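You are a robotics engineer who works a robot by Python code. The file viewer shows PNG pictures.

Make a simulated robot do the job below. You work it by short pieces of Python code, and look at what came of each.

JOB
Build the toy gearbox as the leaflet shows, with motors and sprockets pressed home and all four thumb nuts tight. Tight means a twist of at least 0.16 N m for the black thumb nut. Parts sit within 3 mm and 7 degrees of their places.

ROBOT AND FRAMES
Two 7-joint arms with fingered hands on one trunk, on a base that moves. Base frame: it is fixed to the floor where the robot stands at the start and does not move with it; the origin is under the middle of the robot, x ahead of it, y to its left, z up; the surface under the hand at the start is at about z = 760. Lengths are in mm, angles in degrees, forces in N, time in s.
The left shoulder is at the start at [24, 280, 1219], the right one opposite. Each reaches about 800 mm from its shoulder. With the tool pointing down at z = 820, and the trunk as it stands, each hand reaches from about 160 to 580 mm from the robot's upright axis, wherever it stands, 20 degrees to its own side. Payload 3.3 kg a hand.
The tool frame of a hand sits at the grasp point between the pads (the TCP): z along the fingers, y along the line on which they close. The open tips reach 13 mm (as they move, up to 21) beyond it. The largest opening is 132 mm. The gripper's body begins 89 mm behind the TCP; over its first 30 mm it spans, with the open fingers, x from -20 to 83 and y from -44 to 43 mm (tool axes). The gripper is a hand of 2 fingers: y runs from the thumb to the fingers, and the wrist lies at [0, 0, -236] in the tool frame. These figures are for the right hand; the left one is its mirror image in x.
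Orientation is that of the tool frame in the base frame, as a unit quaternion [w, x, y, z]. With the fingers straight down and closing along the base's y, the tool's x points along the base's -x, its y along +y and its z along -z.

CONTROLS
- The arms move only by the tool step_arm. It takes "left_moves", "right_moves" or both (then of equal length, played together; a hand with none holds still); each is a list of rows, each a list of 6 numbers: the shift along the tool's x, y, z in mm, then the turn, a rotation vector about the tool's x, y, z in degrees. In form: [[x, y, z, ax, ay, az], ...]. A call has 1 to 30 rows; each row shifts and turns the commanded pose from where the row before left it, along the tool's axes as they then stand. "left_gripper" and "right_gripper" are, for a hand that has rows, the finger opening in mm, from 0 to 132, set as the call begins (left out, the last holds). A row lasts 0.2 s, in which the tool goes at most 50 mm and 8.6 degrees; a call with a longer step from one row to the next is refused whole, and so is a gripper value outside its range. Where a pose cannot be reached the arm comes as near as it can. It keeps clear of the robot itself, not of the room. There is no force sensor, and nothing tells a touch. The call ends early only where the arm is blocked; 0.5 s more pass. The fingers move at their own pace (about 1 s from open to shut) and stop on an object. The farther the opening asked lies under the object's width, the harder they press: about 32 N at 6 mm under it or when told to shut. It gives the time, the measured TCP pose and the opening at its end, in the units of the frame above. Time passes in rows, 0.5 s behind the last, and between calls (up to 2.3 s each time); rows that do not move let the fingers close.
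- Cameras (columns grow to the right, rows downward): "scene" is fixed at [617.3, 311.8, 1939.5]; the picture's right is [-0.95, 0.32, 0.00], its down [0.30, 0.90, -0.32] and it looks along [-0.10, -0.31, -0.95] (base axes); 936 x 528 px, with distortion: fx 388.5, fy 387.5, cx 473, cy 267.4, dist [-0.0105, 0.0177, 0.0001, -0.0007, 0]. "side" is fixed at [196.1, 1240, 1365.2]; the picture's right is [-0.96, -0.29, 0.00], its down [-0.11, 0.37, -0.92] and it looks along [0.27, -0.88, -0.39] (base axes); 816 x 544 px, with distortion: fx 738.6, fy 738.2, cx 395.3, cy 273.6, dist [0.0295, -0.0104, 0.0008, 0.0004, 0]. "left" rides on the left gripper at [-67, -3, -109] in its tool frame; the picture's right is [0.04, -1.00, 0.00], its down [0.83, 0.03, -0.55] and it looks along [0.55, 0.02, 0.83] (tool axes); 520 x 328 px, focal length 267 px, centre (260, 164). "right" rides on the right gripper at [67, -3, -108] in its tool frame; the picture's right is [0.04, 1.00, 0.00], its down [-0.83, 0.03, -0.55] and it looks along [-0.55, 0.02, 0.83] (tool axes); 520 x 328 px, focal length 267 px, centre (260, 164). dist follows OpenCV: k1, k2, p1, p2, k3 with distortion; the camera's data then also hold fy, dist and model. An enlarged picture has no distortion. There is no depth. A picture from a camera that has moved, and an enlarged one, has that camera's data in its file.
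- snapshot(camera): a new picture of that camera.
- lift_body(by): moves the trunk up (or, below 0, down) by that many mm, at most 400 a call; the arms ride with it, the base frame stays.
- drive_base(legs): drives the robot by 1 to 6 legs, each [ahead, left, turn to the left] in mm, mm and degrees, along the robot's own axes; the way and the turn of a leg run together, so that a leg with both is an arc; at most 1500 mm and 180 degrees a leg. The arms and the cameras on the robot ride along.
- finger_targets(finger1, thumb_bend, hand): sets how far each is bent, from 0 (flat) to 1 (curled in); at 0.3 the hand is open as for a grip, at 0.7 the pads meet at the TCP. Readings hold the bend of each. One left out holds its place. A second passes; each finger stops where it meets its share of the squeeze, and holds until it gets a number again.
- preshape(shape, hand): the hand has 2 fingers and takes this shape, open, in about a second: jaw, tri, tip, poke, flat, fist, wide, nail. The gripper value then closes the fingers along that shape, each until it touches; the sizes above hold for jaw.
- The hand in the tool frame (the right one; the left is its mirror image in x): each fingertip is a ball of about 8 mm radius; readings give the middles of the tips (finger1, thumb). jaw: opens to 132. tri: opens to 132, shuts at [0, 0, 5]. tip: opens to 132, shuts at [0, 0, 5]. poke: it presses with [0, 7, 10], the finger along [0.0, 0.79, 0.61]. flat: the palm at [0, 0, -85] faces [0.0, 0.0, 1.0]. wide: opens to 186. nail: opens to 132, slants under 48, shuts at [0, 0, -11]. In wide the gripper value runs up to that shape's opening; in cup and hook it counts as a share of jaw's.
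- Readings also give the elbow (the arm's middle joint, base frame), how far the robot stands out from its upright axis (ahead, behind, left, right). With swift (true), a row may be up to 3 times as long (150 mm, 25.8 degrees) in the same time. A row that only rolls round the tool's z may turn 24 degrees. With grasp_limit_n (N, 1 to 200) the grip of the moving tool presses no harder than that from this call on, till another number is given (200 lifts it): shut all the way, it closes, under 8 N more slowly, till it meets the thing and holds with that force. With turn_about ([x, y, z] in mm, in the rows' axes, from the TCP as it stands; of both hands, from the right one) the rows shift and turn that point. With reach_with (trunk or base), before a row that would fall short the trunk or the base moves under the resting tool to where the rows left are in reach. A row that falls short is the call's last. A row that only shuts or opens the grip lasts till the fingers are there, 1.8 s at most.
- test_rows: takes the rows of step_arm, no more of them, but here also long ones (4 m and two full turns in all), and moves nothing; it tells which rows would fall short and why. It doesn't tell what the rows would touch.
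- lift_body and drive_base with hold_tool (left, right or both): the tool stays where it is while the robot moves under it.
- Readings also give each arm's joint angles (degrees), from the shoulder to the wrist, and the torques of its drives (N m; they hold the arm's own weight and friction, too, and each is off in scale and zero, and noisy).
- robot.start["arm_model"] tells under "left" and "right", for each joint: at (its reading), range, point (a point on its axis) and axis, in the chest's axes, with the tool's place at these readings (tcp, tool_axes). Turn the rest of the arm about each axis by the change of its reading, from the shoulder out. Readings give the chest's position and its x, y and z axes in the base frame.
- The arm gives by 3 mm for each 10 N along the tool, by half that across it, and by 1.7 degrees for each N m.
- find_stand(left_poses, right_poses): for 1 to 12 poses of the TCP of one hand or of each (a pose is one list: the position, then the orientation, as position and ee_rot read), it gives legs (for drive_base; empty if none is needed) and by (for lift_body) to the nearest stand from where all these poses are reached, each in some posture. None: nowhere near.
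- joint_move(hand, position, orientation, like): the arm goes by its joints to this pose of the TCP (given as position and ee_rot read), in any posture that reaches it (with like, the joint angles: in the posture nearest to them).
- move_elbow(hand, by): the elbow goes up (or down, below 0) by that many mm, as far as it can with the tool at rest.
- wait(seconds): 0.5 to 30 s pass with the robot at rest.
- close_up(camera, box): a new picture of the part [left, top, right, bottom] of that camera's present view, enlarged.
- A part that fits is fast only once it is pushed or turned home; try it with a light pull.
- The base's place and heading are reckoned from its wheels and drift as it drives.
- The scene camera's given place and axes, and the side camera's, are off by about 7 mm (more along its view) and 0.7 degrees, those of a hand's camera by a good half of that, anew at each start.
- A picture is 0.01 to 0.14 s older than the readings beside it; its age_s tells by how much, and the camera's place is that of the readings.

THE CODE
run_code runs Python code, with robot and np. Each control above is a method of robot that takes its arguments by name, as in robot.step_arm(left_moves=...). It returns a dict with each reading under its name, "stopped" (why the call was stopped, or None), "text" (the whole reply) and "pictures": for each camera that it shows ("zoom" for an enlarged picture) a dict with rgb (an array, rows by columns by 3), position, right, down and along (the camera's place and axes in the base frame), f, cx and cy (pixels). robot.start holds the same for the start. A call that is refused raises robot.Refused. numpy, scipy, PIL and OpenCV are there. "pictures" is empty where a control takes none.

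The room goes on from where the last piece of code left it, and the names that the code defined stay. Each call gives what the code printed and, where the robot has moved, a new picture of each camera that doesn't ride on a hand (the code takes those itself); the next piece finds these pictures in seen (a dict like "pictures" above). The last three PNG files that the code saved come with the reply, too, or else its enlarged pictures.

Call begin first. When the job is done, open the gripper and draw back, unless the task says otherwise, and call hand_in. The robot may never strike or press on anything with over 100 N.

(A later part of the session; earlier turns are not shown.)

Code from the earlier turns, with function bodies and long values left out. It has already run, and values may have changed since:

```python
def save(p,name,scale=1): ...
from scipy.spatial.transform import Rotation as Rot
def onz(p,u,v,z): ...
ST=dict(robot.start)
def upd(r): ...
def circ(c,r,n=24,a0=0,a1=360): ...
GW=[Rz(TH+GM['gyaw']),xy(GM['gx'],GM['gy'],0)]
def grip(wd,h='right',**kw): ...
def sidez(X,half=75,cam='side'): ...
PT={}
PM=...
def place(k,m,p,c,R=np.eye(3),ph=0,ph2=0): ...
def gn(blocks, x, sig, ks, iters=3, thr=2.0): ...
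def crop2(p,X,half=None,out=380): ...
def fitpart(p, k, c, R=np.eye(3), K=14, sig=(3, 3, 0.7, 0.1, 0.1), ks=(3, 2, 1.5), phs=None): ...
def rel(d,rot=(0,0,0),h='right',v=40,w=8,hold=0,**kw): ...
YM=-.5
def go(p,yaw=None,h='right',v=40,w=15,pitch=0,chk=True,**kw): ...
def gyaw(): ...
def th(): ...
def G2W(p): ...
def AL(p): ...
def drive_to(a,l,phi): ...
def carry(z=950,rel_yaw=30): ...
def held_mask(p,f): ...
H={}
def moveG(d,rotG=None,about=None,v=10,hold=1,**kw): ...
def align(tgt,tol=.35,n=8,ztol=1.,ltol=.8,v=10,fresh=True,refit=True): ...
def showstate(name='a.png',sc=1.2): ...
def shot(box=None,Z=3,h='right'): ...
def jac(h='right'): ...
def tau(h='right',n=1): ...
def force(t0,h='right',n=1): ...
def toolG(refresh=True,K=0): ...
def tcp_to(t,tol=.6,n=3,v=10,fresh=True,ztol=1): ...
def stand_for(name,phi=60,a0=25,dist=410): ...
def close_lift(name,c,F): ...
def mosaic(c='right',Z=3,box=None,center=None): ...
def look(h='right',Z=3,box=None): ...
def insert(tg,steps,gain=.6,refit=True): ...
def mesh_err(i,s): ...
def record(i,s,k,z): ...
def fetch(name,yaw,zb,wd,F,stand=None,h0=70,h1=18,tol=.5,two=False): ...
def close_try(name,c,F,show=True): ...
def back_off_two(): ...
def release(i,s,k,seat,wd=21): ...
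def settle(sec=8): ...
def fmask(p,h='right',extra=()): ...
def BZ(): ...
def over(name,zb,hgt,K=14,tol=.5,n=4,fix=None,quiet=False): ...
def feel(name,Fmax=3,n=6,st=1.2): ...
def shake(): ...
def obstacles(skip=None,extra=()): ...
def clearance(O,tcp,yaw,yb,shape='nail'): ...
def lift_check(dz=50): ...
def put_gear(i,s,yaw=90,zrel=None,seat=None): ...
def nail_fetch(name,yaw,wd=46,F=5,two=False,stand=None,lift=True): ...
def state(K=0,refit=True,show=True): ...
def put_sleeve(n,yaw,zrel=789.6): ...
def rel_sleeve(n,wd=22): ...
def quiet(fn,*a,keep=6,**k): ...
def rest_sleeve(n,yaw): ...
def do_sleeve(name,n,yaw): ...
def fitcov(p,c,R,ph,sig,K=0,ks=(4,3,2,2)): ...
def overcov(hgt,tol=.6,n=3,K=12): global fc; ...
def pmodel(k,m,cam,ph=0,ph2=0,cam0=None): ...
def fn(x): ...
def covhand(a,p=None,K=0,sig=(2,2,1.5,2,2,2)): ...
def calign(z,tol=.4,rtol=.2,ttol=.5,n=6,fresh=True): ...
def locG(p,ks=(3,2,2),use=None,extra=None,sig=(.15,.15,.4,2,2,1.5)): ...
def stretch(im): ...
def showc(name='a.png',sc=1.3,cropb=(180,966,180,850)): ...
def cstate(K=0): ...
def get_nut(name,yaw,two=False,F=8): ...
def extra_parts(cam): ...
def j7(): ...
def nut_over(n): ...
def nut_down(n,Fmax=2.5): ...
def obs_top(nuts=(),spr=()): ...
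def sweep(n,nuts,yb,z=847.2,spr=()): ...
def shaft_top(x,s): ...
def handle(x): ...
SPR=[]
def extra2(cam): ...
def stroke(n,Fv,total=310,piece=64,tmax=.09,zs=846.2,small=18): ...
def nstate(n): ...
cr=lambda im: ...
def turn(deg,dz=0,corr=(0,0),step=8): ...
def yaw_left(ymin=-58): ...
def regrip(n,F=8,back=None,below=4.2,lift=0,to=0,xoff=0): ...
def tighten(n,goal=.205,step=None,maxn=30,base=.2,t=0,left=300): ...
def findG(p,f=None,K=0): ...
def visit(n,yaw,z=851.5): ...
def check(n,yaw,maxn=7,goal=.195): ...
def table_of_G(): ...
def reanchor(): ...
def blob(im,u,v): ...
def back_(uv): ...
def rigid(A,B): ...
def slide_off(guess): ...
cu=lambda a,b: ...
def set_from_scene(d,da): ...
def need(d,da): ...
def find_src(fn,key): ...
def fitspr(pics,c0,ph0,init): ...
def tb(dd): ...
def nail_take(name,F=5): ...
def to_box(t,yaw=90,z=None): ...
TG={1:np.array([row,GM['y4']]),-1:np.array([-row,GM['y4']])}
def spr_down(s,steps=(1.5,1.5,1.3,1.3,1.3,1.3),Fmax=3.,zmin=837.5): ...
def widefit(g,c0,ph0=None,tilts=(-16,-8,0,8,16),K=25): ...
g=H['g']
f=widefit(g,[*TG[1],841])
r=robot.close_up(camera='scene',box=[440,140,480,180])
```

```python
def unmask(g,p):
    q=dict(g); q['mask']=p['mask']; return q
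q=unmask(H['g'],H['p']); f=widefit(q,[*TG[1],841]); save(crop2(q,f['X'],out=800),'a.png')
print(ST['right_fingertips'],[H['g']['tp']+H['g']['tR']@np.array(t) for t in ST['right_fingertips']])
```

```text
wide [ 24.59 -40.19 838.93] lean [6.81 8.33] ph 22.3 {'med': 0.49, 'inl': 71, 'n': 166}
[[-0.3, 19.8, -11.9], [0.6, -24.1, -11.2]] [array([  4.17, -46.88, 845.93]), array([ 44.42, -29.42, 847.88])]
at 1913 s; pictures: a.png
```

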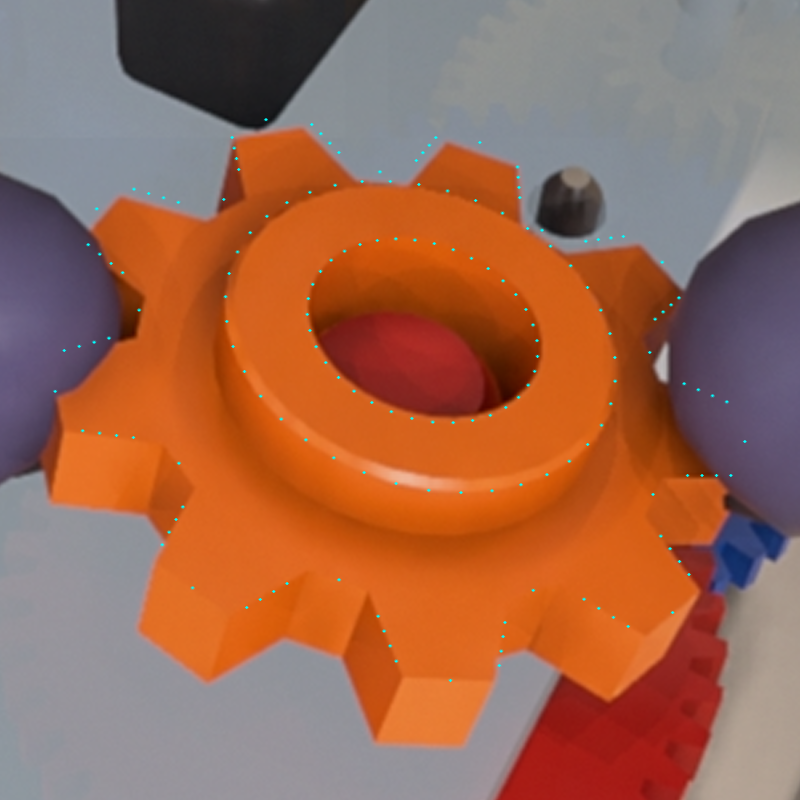

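```python
moveG([0,0,1.],v=1.5); grip(42,grasp_limit_n=5)
p=shot(); g=findG(p); H['g']=g; f=widefit(g,f['c'],tilts=(-10,0,10)); save(crop2(g,f['X'],out=800),'a.png')
save(sidez(G2W([*TG[1],842])+[8,-8,-10],32),'b.png'); print(ST['right_fingertips'])
```

```text
wide [ 25.59 -40.99 833.95] lean [-0.36  0.41] ph 23.8 {'med': 0.37, 'inl': 114, 'n': 166}
[[0.5, 28.8, -10.6], [0.2, -31.4, -11.4]]
at 1914 s; pictures: scene, side, a.png, b.png
```

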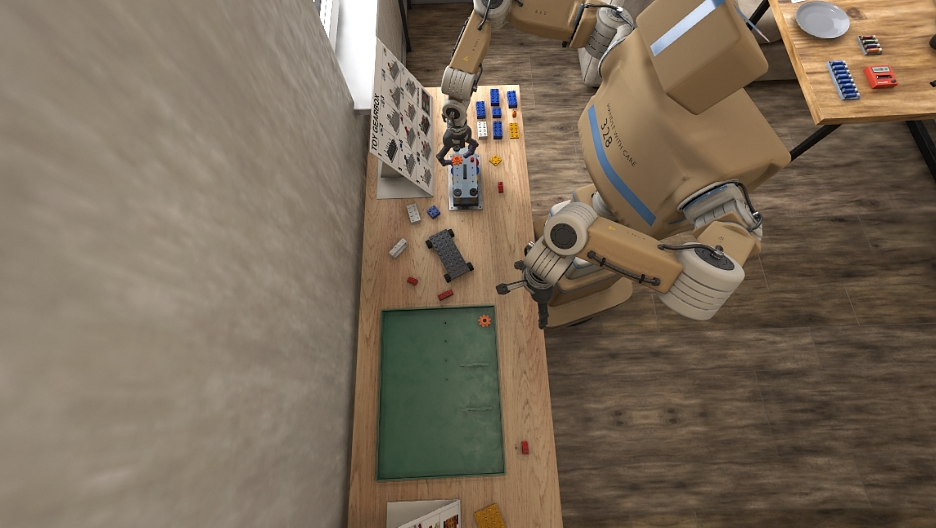

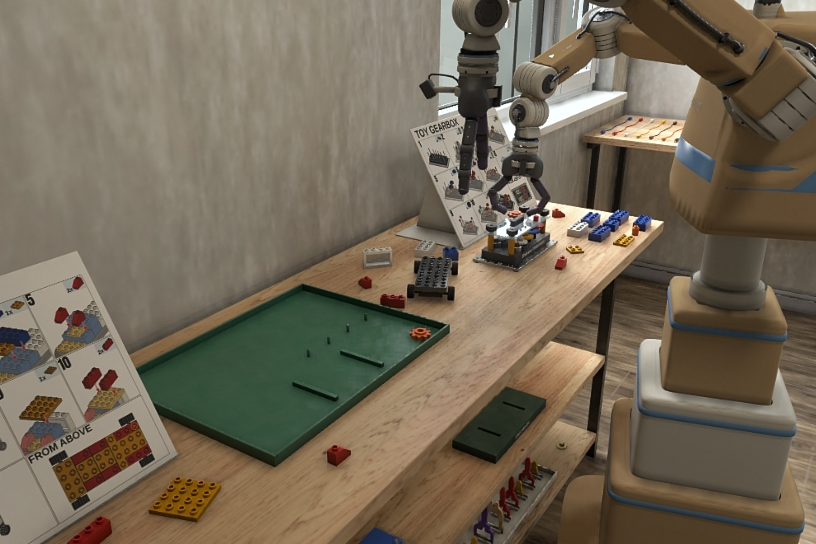

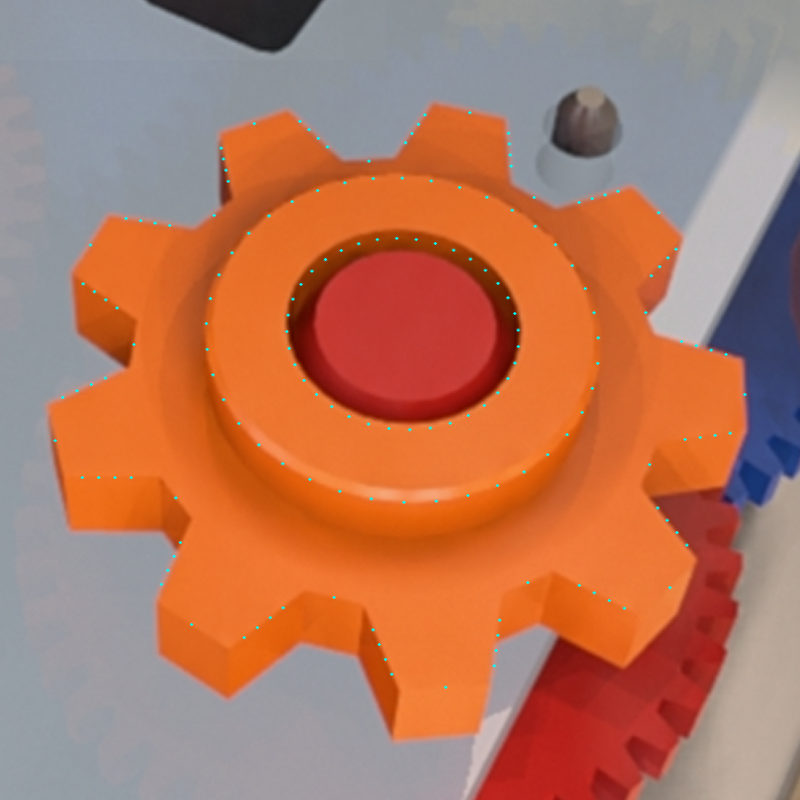

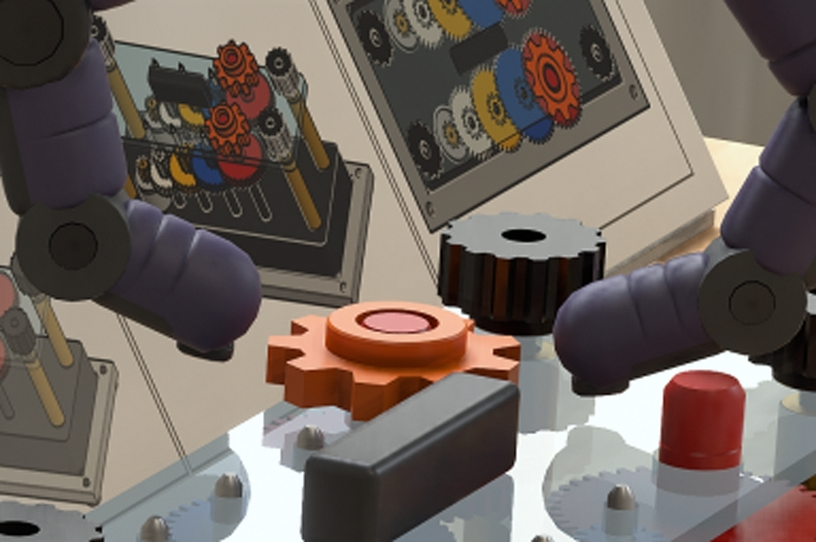

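```python
rel([0,0,-22],v=6); go(G2W([*TG[1],880]),gyaw()+115)
upd(robot.preshape(shape='jaw',hand='right')); grip(60,grasp_limit_n=25)
def spr_meas(s,g=None,free=False):
    if g is None: g=findG(shot()); H['g']=g
    f=widefit(g,[*TG[s],833],tilts=(0,),K=20)
    def fn(x):
        m=dict(PM)
        for k_ in('kr','kroot','kw','khr','kb'): m[k_]=PM[k_]*x[5]
        m['kt']=PM['kh']-(PM['kh']-PM['kt'])*x[5]
        return (g,)+place('spr',m,g,np.r_[TG[s],x[0]]+[x[3],x[4],0],np.eye(3),x[1],0)
    o=g['position']; top=f['c']+[0,0,PM['kh']]; dd=top-o; t=(TG[s]-o[:2])@dd[:2]/(dd[:2]@dd[:2]); z=(o+t*dd)[2]-PM['kh']
    x,info,sd=gn([(list(range(6)),fn)],[z,f['ph'],0,0,0,t],np.array([1,3,1,.1,.1,.03]),(3,2,1.5))
    xs_,inf2,_=gn([([0,1,2,3],lambda x:(g,*circ([TG[s][0]+x[2],TG[s][1]+x[3],x[0]],x[1],24)))],[843.74,4.73,0,0],np.array([1,.3,.1,.1]),(3,2,2))
    print(' spr %d hub top %.2f scale %.3f ph %.1f off %.2f %.2f %s | shaft top %.2f r %.2f %s | diff %.2f'%(s,x[0]+PM['kh'],x[5],x[1],x[3],x[4],info,xs_[0],xs_[1],inf2,x[0]+PM['kh']-xs_[0]))
    return dict(top=x[0]+PM['kh'],diff=x[0]+PM['kh']-xs_[0],X=fn(x)[1],g=g,scale=x[5],ph=x[1])
m1=spr_meas(1); go(G2W([*TG[1],866]),gyaw()+115); m2=spr_meas(1)
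save(crop2(m2['g'],m2['X'],out=800),'a.png'); B_side=sidez(G2W([*TG[1],842])+[8,-8,-10],25); save(B_side,'b.png')
```

```text
wide [ 25.61 -40.69 834.69] lean [-0.11  0.43] ph 24.0 {'med': 0.33, 'inl': 129, 'n': 166}
 spr 1 hub top 842.85 scale 1.022 ph 24.0 off -0.25 -0.13 {'med': 0.31, 'inl': 130, 'n': 166} | shaft top 843.65 r 4.87 {'med': 0.08, 'inl': 24, 'n': 24} | diff -0.81
 wide [ 25.56 -40.6  834.29] lean [-0.12  0.21] ph 24.0 {'med': 0.32, 'inl': 128, 'n': 166}
 spr 1 hub top 842.85 scale 1.022 ph 24.0 off -0.26 -0.14 {'med': 0.34, 'inl': 130, 'n': 166} | shaft top 843.62 r 4.86 {'med': 0.05, 'inl': 24, 'n': 24} | diff -0.76
at 1920 s; pictures: scene, side, a.png, b.png
```

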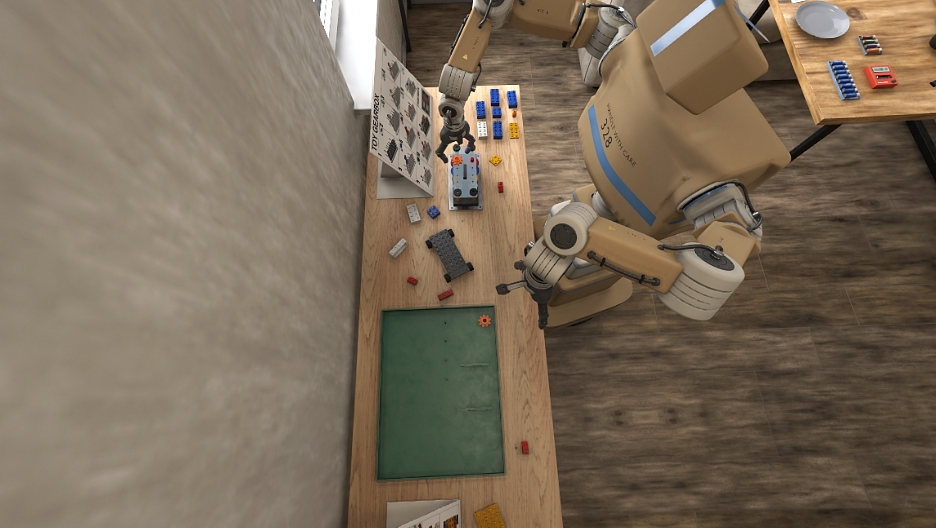

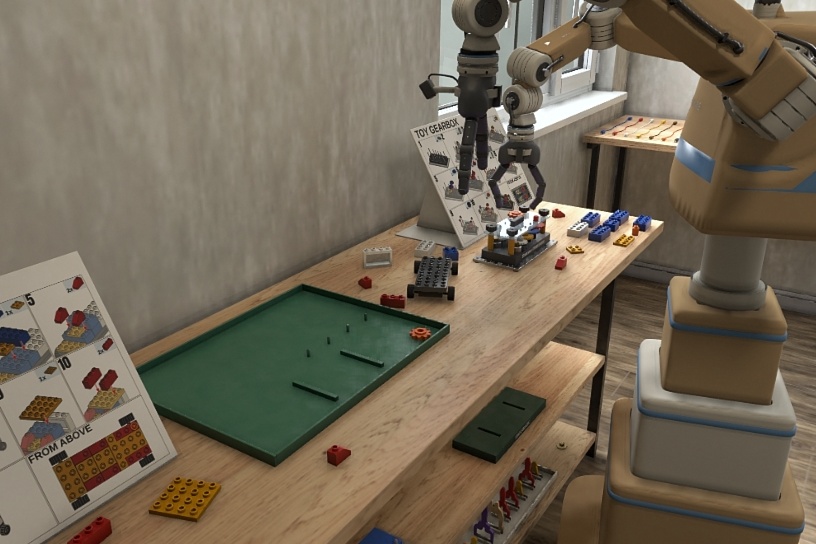

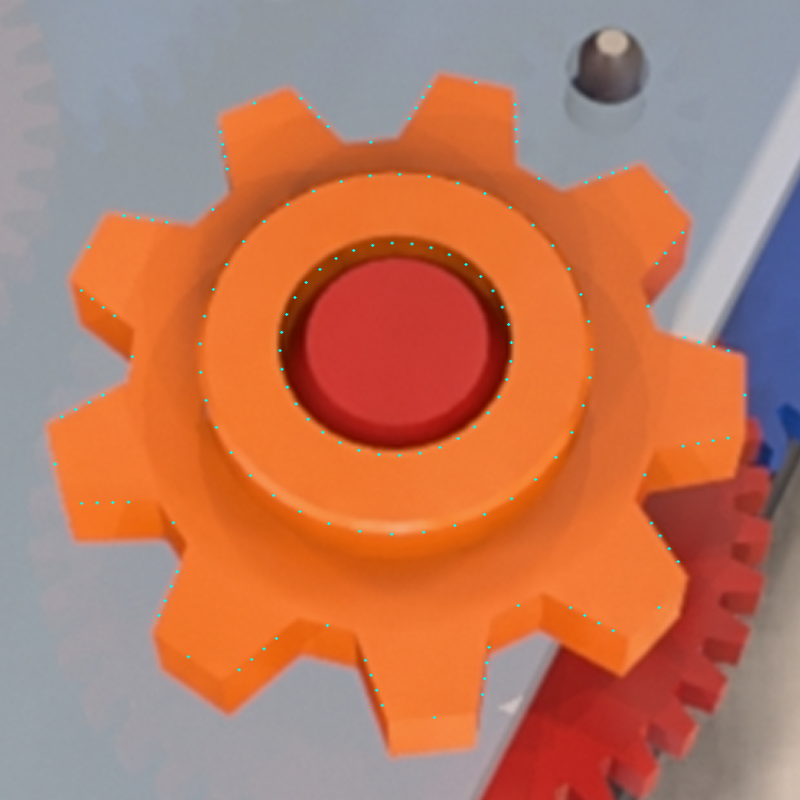

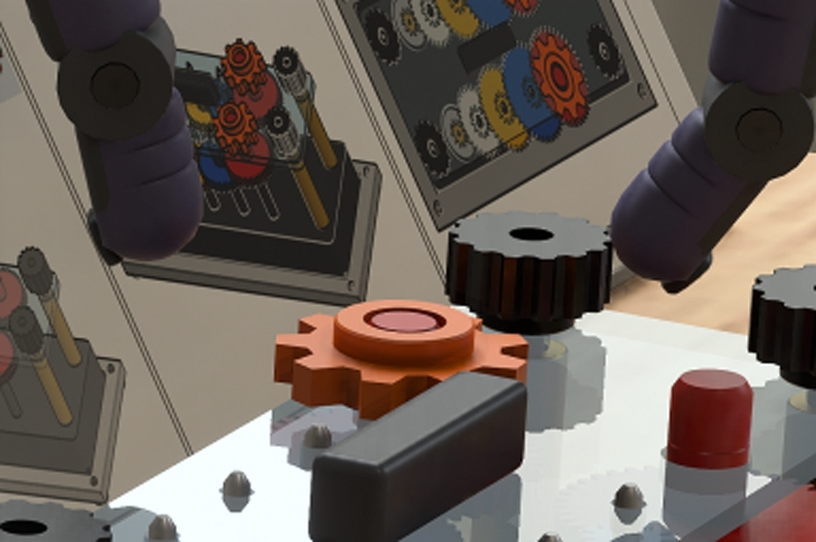

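```python
def press_over(s,yaw,gap=8):
    go(G2W([*TG[s],868]),gyaw()+yaw); grip(gap,grasp_limit_n=200); tips=np.array(ST['right_fingertips']); mid=tips.mean(0); print(tips)
    for i in range(5):
        g=findG(shot()); H['g']=g; e=np.r_[TG[s],860]-g['tR']@[0,mid[1],0]-g['tp']; print('  e',e,g['info']['inl'])
        if np.hypot(*e[:2])<.5 and abs(e[2])<1: break
        moveG(e*(1 if np.linalg.norm(e)>1.5 else .7),v=5)
    H['t0']=tau(n=3); H['pressed']=0.
def press_step(s,dz,fx=0):
    g=H['g']; moveG([fx,0,-dz],v=2,hold=2); H['pressed']+=dz; g=findG(shot()); H['g']=g; Fv=force(H['t0'],n=2)
    T=[g['tp']+g['tR']@np.array(t) for t in ST['right_fingertips']]
    print('  down %.1f F %s tcp %s tips rel %s %s fit %d'%(H['pressed'],np.round(Fv,1),np.round(g['tp'],1),np.round(T[0]-[*TG[s],843.65],1),np.round(T[1]-[*TG[s],843.65],1),g['info']['inl'])); return Fv
press_over(1,115)
for i in range(6):
    Fv=press_step(1,1.5)
    if Fv[2]>4: break
save(sidez(G2W([*TG[1],842])+[8,-8,-10],25),'b.png')
```

```text
[[  0.    9.7   4.9]
 [  0.  -11.2   4. ]]
  e [-1.93 -0.31 -8.85] 181
  e [-0.24 -0.6   0.04] 175
  e [0.6  0.13 0.38] 171
  e [ 0.33  0.12 -0.03] 181
  down 1.5 F [0.2 0.3 0. ] tcp [ 24.6 -39.5 858.5] tips rel [-11.2  -5.9  10.1] [11.6  4.7  9.7] fit 183
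  down 3.0 F [-1.2 -0.5  4.5] tcp [ 24.5 -39.4 858.5] tips rel [-11.2  -5.9  10.1] [11.5  4.7  9.6] fit 176
at 1927 s; pictures: scene, side, b.png
```

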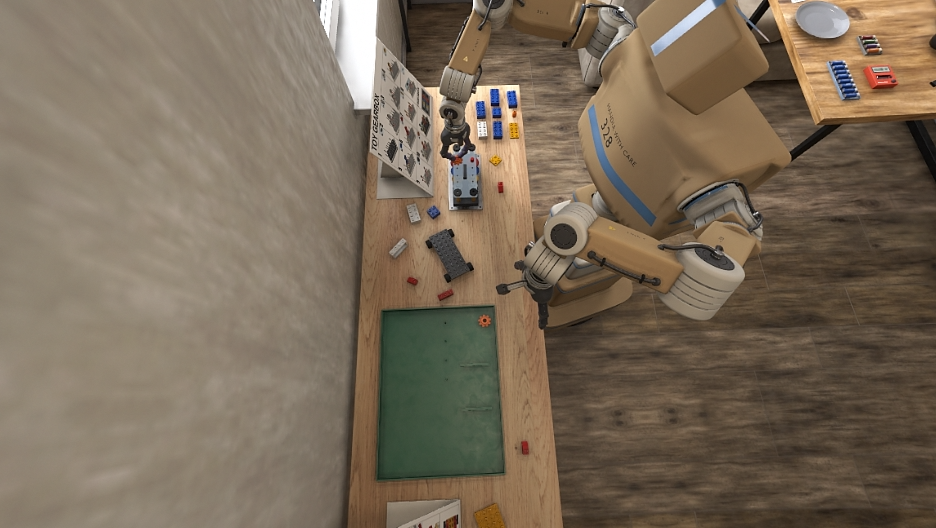

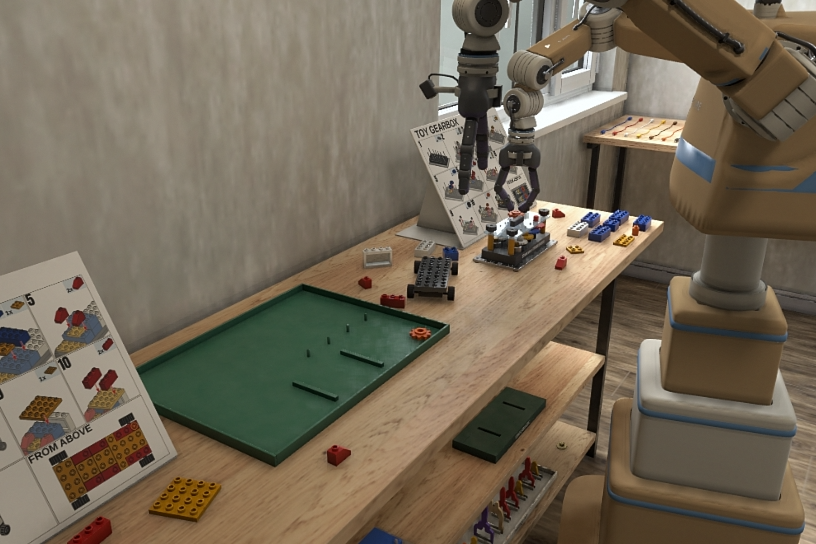

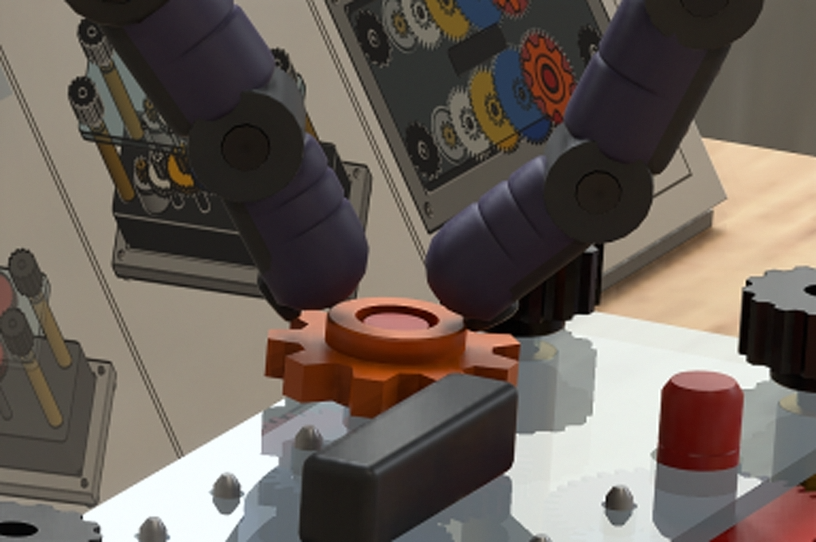

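```python
for i in range(8):
    Fv=press_step(1,3,fx=.3)
    t=np.array(ST['right_fingertips'])
    if Fv[2]>40 or np.hypot(*Fv[:2])>10 or np.abs(t[:,1]).max()>19: break
print(ST['right_fingertips'],ST['right_grip_width'])
save(sidez(G2W([*TG[1],842])+[8,-8,-10],25),'b.png')
```

```text
down 6.0 F [-3.6 -0.8 11.1] tcp [ 24.8 -39.3 857.9] tips rel [-10.9  -5.7   9.6] [11.8  4.9  9. ] fit 179
  down 9.0 F [-6.4 -1.5 19.1] tcp [ 24.5 -39.3 858. ] tips rel [-11.3  -5.8   9.7] [11.4  4.8  9.1] fit 174
  down 12.0 F [-8.1 -2.3 26.1] tcp [ 24.  -39.5 857.2] tips rel [-11.8  -5.9   8.9] [11.   4.7  8.3] fit 170
  down 15.0 F [-10.8  -2.5  34.9] tcp [ 24.3 -39.5 857.3] tips rel [-11.5  -6.    9.1] [11.2  4.6  8.4] fit 172
[[0.6, 12.0, 4.7], [0.7, -13.1, 5.2]] 9.2
at 1933 s; pictures: scene, side, b.png
```

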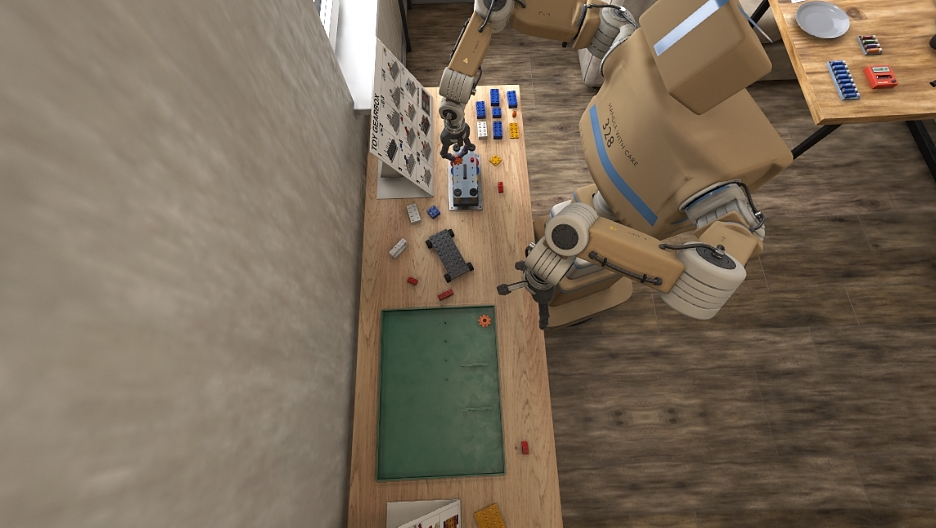

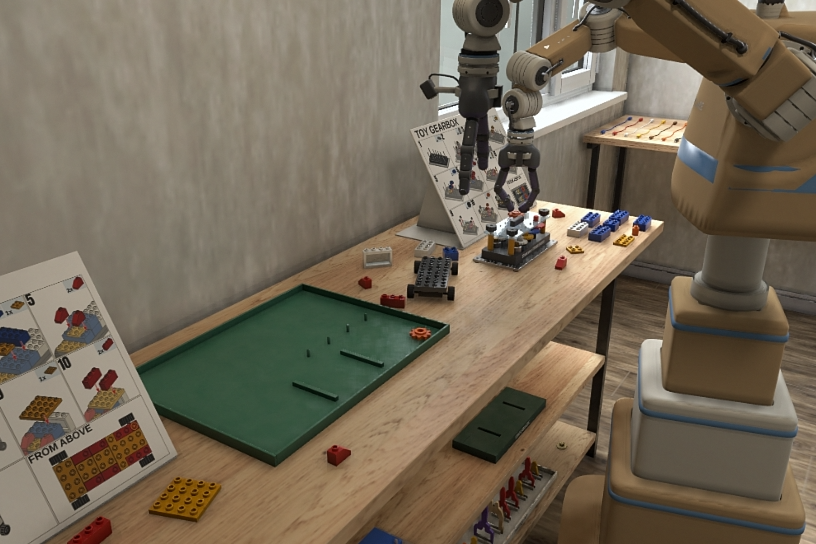

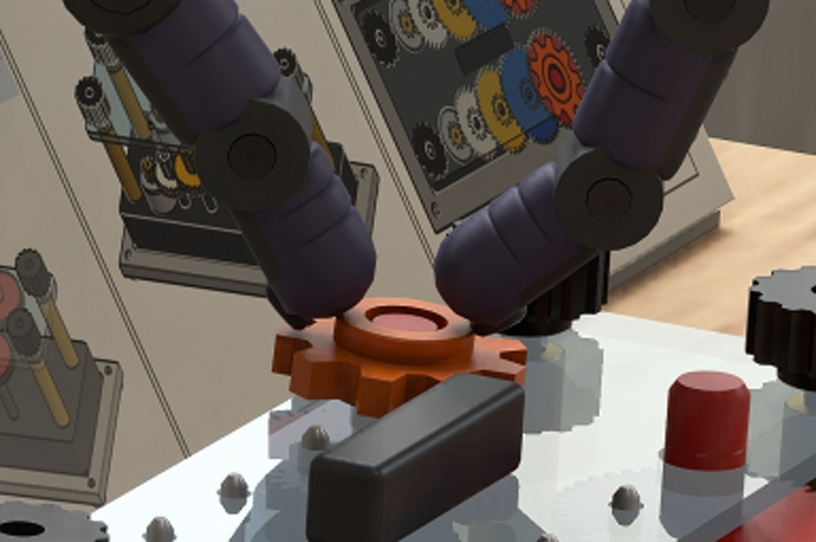

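```python
p=shot(); g=findG(p); H['g']=g; f=widefit(g,[*TG[1],833.5],tilts=(-4,0,4),K=16); save(crop2(g,f['X'],out=800),'a.png'); print(force(H['t0'],n=3), GW[0].T@force(H['t0']))
```

```text
wide [ 25.63 -40.36 834.9 ] lean [-3.77 -1.49] ph 23.7 {'med': 0.4, 'inl': 56, 'n': 166}
[-11.16  -2.89  35.55] [-9.44 -6.04 35.11]
at 1934 s; pictures: scene, side, a.png
```

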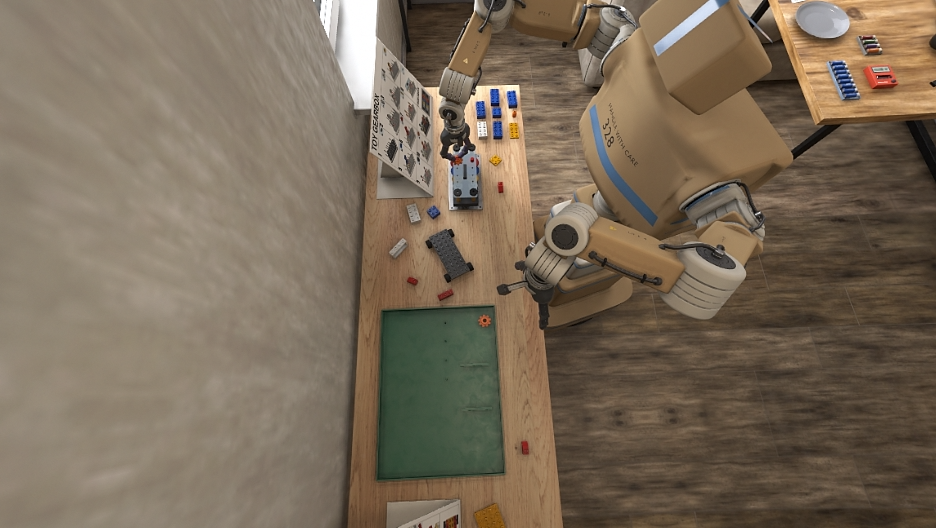

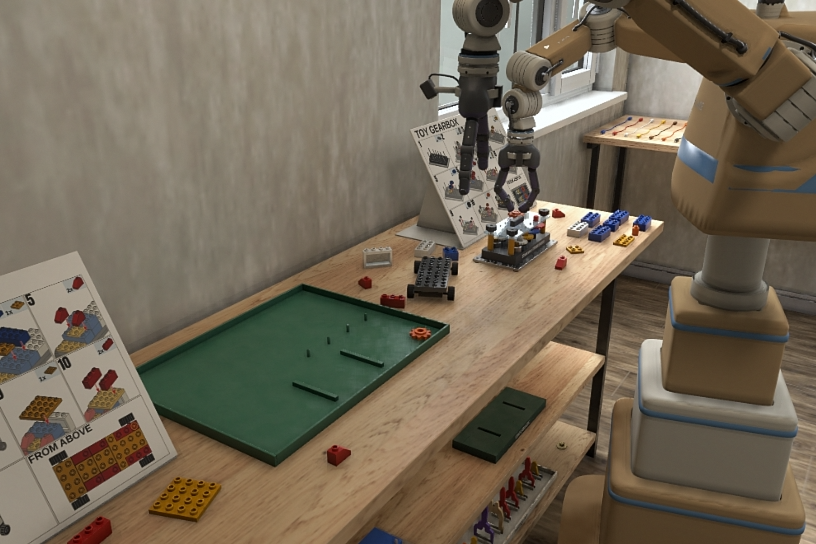

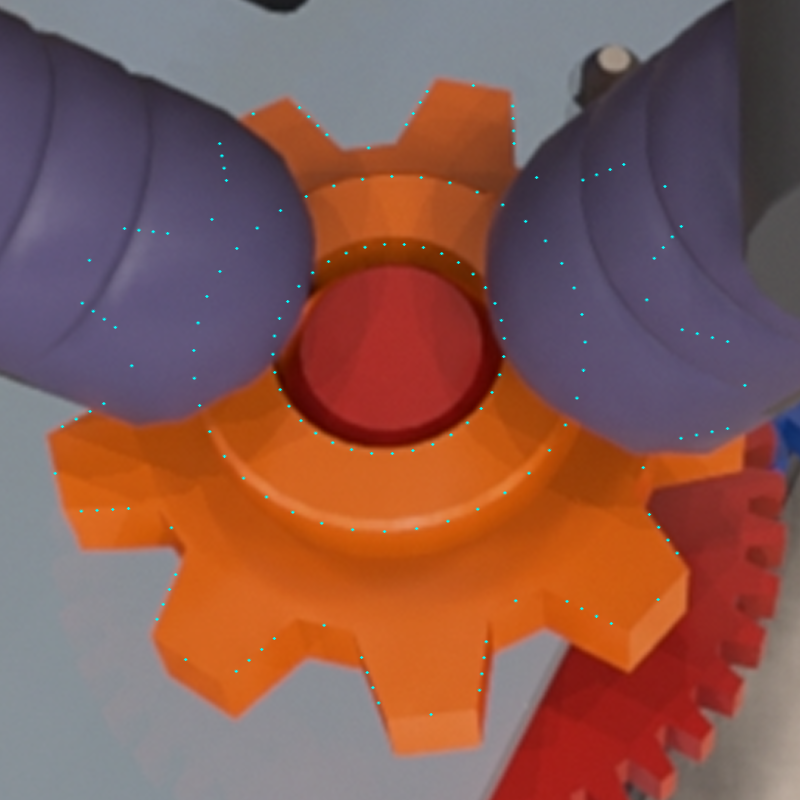

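```python
def unpress():
    moveG([0,0,H['pressed']],v=4,hold=2); H['pressed']=0; H['g']=findG(shot())
moveG([-1.2,0,0],v=2); unpress(); f=widefit(H['g'],[*TG[1],833.5],tilts=(0,),K=16)
def tilt_thumb(deg):
    t=-H['g']['tR'][:,1]; n=np.cross([0,0,1],t); n/=np.linalg.norm(n); moveG([0,0,0],n*deg,about=[0,-.5,14],v=3); H['g']=findG(shot())
def centre_tips(s,z=9.5+1.8):
    for i in range(5):
        g=H['g']; mid=np.array([0,YM,4.7])+np.array([0,0,9.5]); e=np.r_[TG[s],843.65+z-9.5]-(g['tp']+g['tR']@mid); print('  e',e)
        if np.hypot(*e[:2])<.5 and abs(e[2])<1: break
        moveG(e*(1 if np.linalg.norm(e)>1.5 else .7),v=3); H['g']=findG(shot())
    H['t0']=tau(n=3); H['pressed']=0.
moveG([0,0,1],v=2); H['g']=findG(shot()); tilt_thumb(3.5); centre_tips(1)
def press_to(s,Fmax=44):
    Fv=np.zeros(3)
    for i in range(10):
        Fv=press_step(s,3 if Fv[2]<36 else 2,fx=-.05)
        f=fitpart(H['g'],'spr',np.array([TG[s][0]+.4,TG[s][1]-1.2,834.5]),np.eye(3),10,(2,2,2,4,4)); lean=np.degrees(f['R'][:2,2]); print('      lean',lean,f['c'],f['info']['inl'])
        t=np.array(ST['right_fingertips'])
        if Fv[2]>Fmax or np.hypot(*Fv[:2])>14 or np.abs(t[:,1]).max()>19: break
press_to(1)
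save(sidez(G2W([*TG[1],842])+[8,-8,-10],25),'b.png')
```

```text
wide [ 25.88 -40.23 835.61] lean [0.1 0.3] ph 25.3 {'med': 0.31, 'inl': 58, 'n': 166}
  e [-0.38  0.08 -1.64]
  e [0.06 0.41 0.74]
  down 3.0 F [-0.7 -0.8  4.9] tcp [ 25.6 -39.  857.2] tips rel [-10.6  -4.6   9.1] [11.   5.5  7.6] fit 178
      lean [-0.14  0.68] [ 25.93 -39.99 835.49] 54
  down 6.0 F [-1.9 -0.9 13.4] tcp [ 25.7 -39.1 856.6] tips rel [-10.5  -4.7   8.5] [11.6  5.1  7. ] fit 174
      lean [0.19 0.48] [ 25.99 -40.08 835.45] 54
  down 9.0 F [-3.6 -2.3 20.6] tcp [ 25.5 -38.8 856.4] tips rel [-10.7  -4.5   8.4] [11.3  5.3  6.8] fit 173
      lean [-0.44  0.57] [ 25.85 -39.92 835.36] 49
  down 12.0 F [-5.5 -3.2 27.9] tcp [ 25.3 -38.6 856.6] tips rel [-10.9  -4.2   8.5] [10.2  5.5  7.7] fit 171
      lean [-1.76  0.55] [ 25.72 -39.79 835.31] 53
  down 15.0 F [-5.8 -3.5 35.7] tcp [ 25.4 -38.7 856.3] tips rel [-10.8  -4.3   8.3] [11.2  5.7  7.8] fit 163
      lean [-1.51  0.36] [ 25.85 -39.85 835.36] 58
  down 18.0 F [-6.8 -4.5 46.5] tcp [ 25.6 -38.5 856.3] tips rel [-12.   -4.9   9.1] [11.   6.3  7. ] fit 183
      lean [-0.88  0.8 ] [ 25.89 -39.85 835.38] 53
at 1948 s; pictures: scene, side, b.png
```

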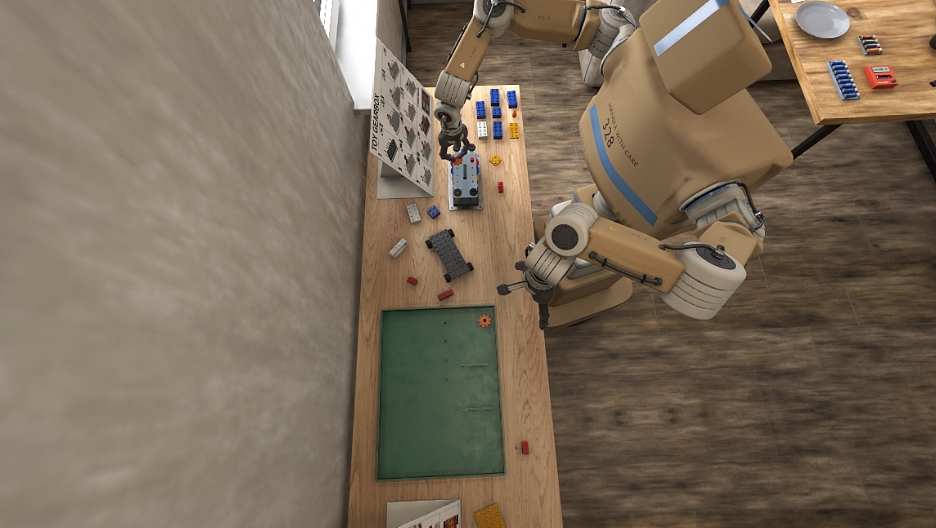

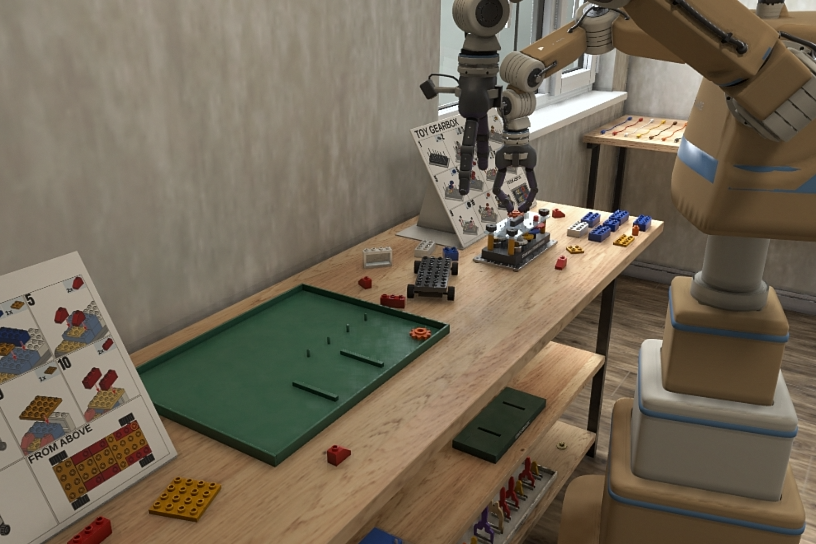

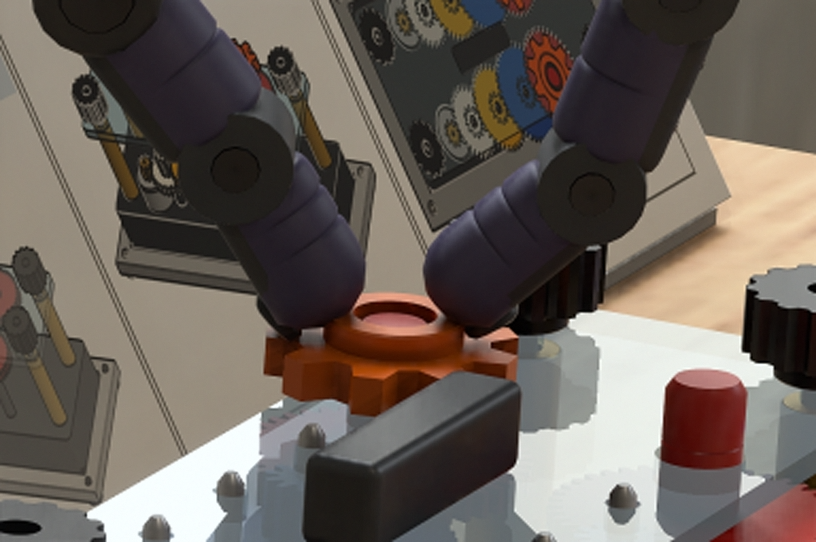

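```python
unpress(); moveG([0,0,8],v=4); grip(60,grasp_limit_n=25); go(G2W([*TG[1],866]),gyaw()+115); m3=spr_meas(1)
save(crop2(m3['g'],m3['X'],out=800),'a.png'); A_side=sidez(G2W([*TG[1],842])+[8,-8,-10],25); save(np.hstack([B_side['rgb'][200:480,200:620],A_side['rgb'][200:480,200:620]]),'b.png')
```

```text
wide [ 25.63 -40.46 835.82] lean [-0.11  0.32] ph 24.7 {'med': 0.36, 'inl': 122, 'n': 166}
 spr 1 hub top 844.64 scale 1.019 ph 24.7 off -0.15 -0.08 {'med': 0.35, 'inl': 125, 'n': 166} | shaft top 843.86 r 4.86 {'med': 0.07, 'inl': 24, 'n': 24} | diff 0.78
at 1952 s; pictures: scene, side, a.png, b.png
```

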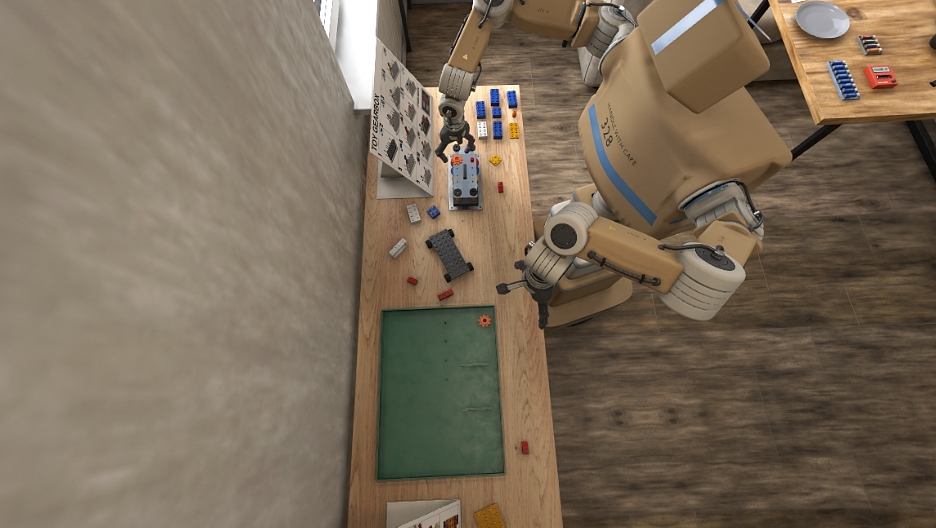

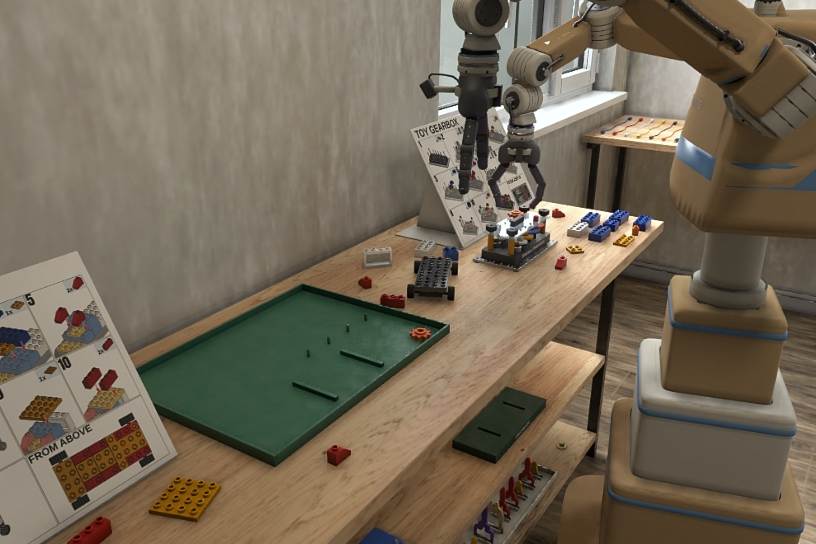

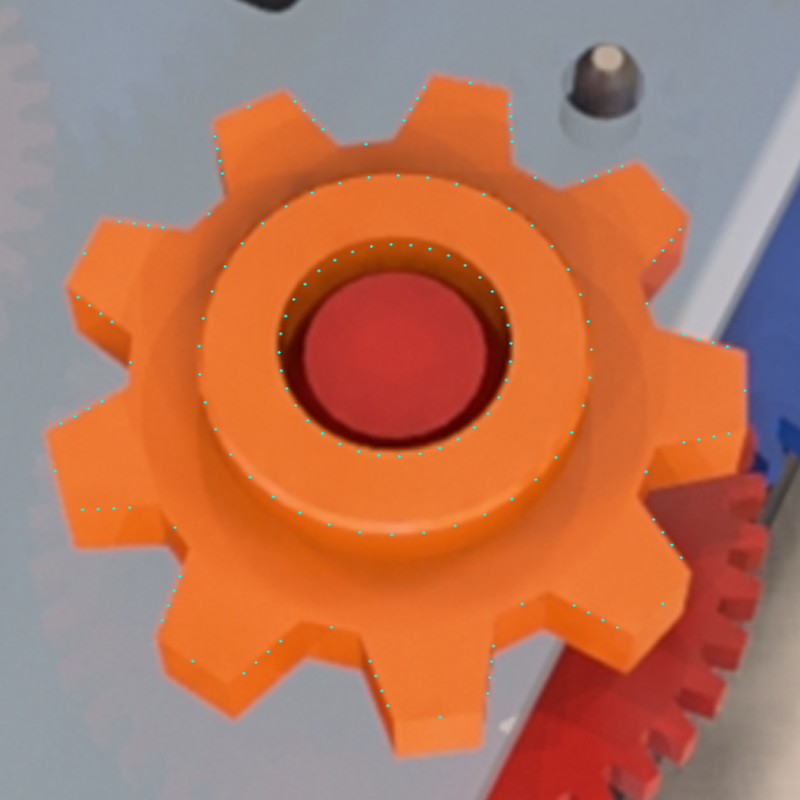

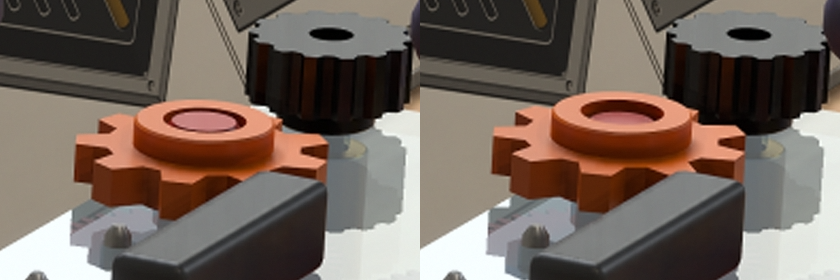

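```python
SPR.append(1); SPRM={1:m3['top']}
for k_ in('kr','kroot','kw','khr','kb'): PM[k_]*=1.02
PM['kt']=PM['kh']-(PM['kh']-PM['kt'])*1.02
st=stand_for('spr1',60,28); print(st); carry(); grip(44,grasp_limit_n=4); drive_to(*st)
go(PT['spr1']+[0,0,85],th()); print(ST['right_joint angles'])
f,d=over('spr1',9.6,60,K=60,tol=3,n=1); rel(d*.8+[0,0,35],v=12); f,d=over('spr1',9.6,25,tol=1.2,n=2)
p=f['p']; im=p['rgb'][::-1,::-1].copy(); save(im,'a.png'); print(p['rgb'].shape,f['ph'],th()); save(sidez(PT['spr1']+[8,-8,-10],60),'b.png')
```

```text
(28, np.float64(2.7801807146283863), 60)
stand [30.36  1.4 ] 59.4
[93.8, 25.4, -109.0, 86.7, -72.4, 3.2, 120.7]
 over spr1 60 [ 2.59 -0.15 10.55] 130 764.6
 over spr1 60 [0.76 0.83 0.99] 133 765.7
 over spr1 25 [-0.34 -0.25 -0.15] 133 765.3
(966, 1020, 3) 14.92716862444934 -18.739427890066093
at 1964 s; pictures: scene, side, a.png, b.png
```

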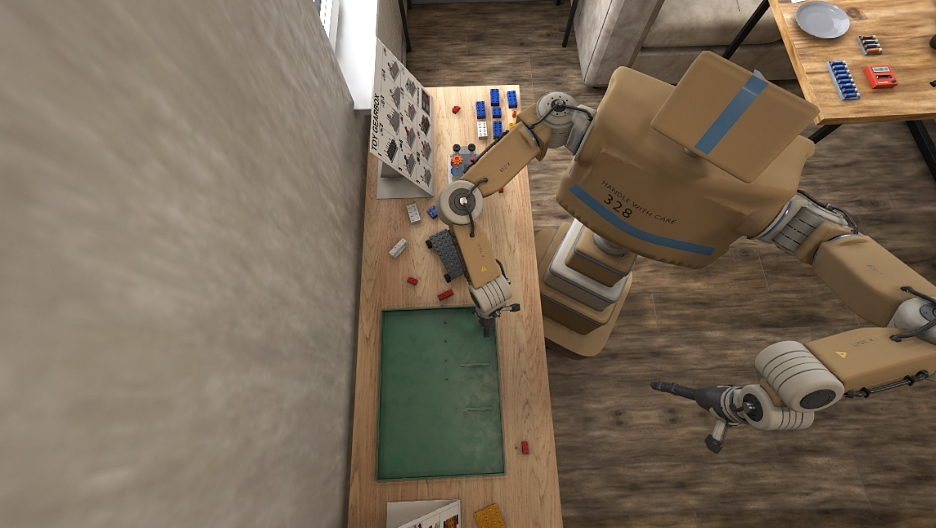

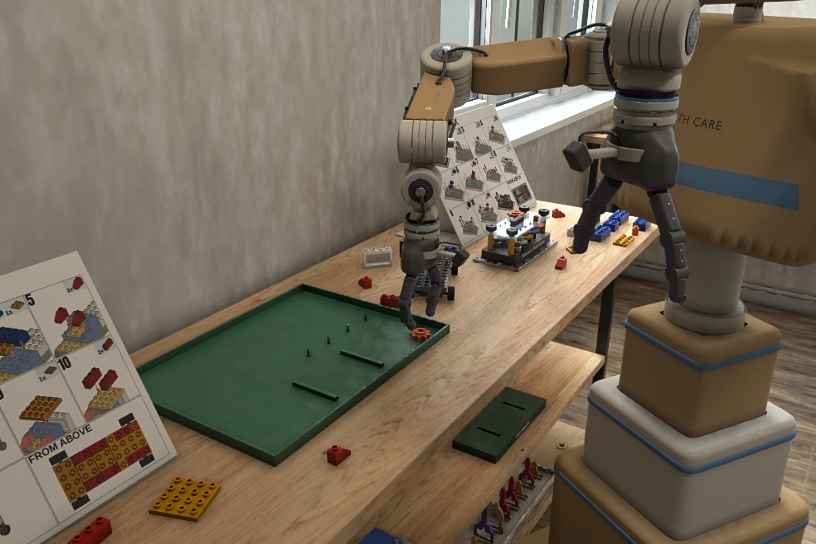

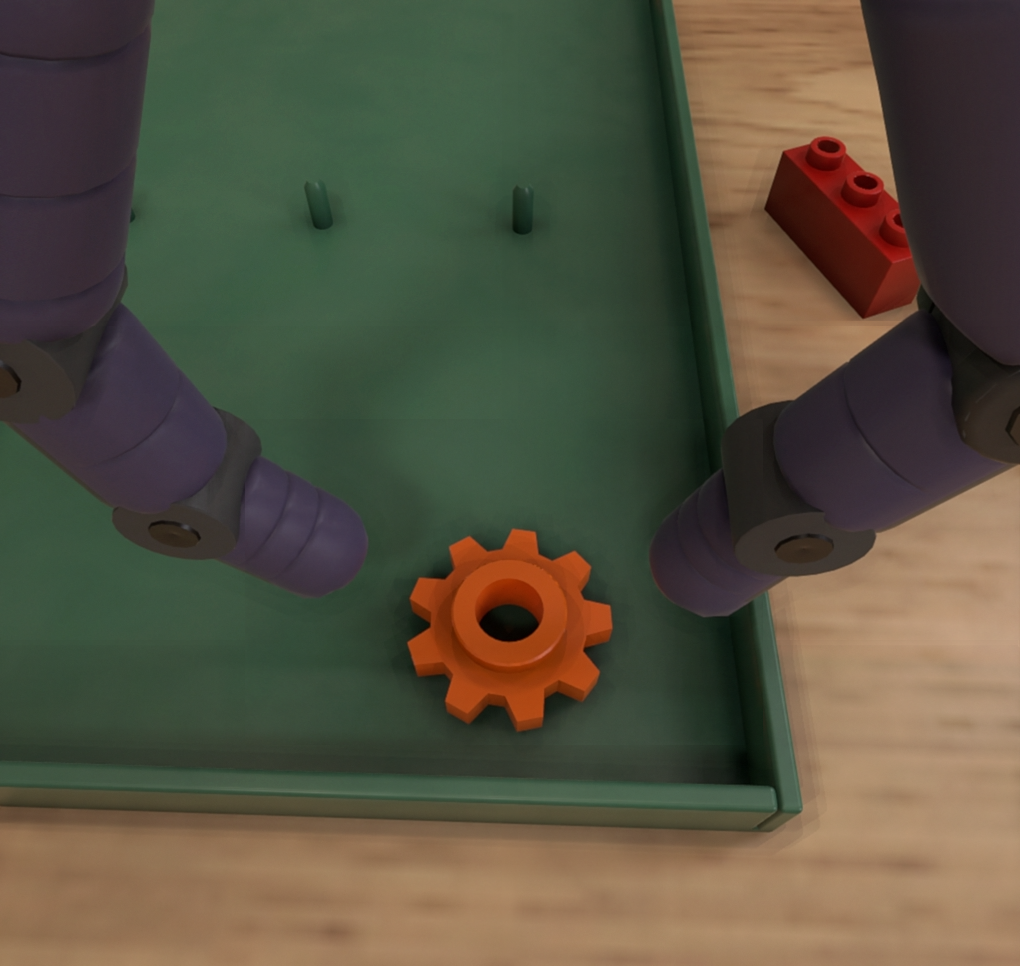

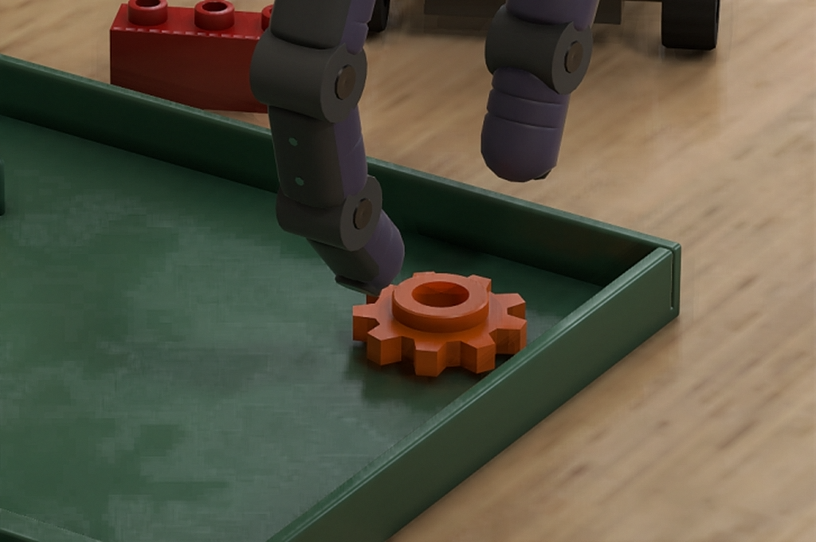

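```python
cc=AL(f['c'])
for nm,(x_,y_),z_ in(('r base',(737,650),765.5),('r base',(703,420),765.5),('r top in',(755,650),779),('near top in',(500,778),779),('near top in',(100,764),779),('peg',(522,232),765.5)):
    print(nm,np.round(AL(onz(p,1019-x_,965-y_,z_))-cc,1))
print(ST['right_fingertips'])
```

```text
r base [ -1.2 -43.8   0.2]
r base [ 53.9 -42.2   0.2]
r top in [ -6.5 -43.   13.7]
near top in [-29.7  -0.   13.7]
near top in [-30.5  63.6  13.7]
peg [116.4   1.5   0.2]
[[-0.1, 29.6, 5.2], [-0.3, -29.9, 5.5]]
at 1964 s; pictures: none, as the robot has not moved
```

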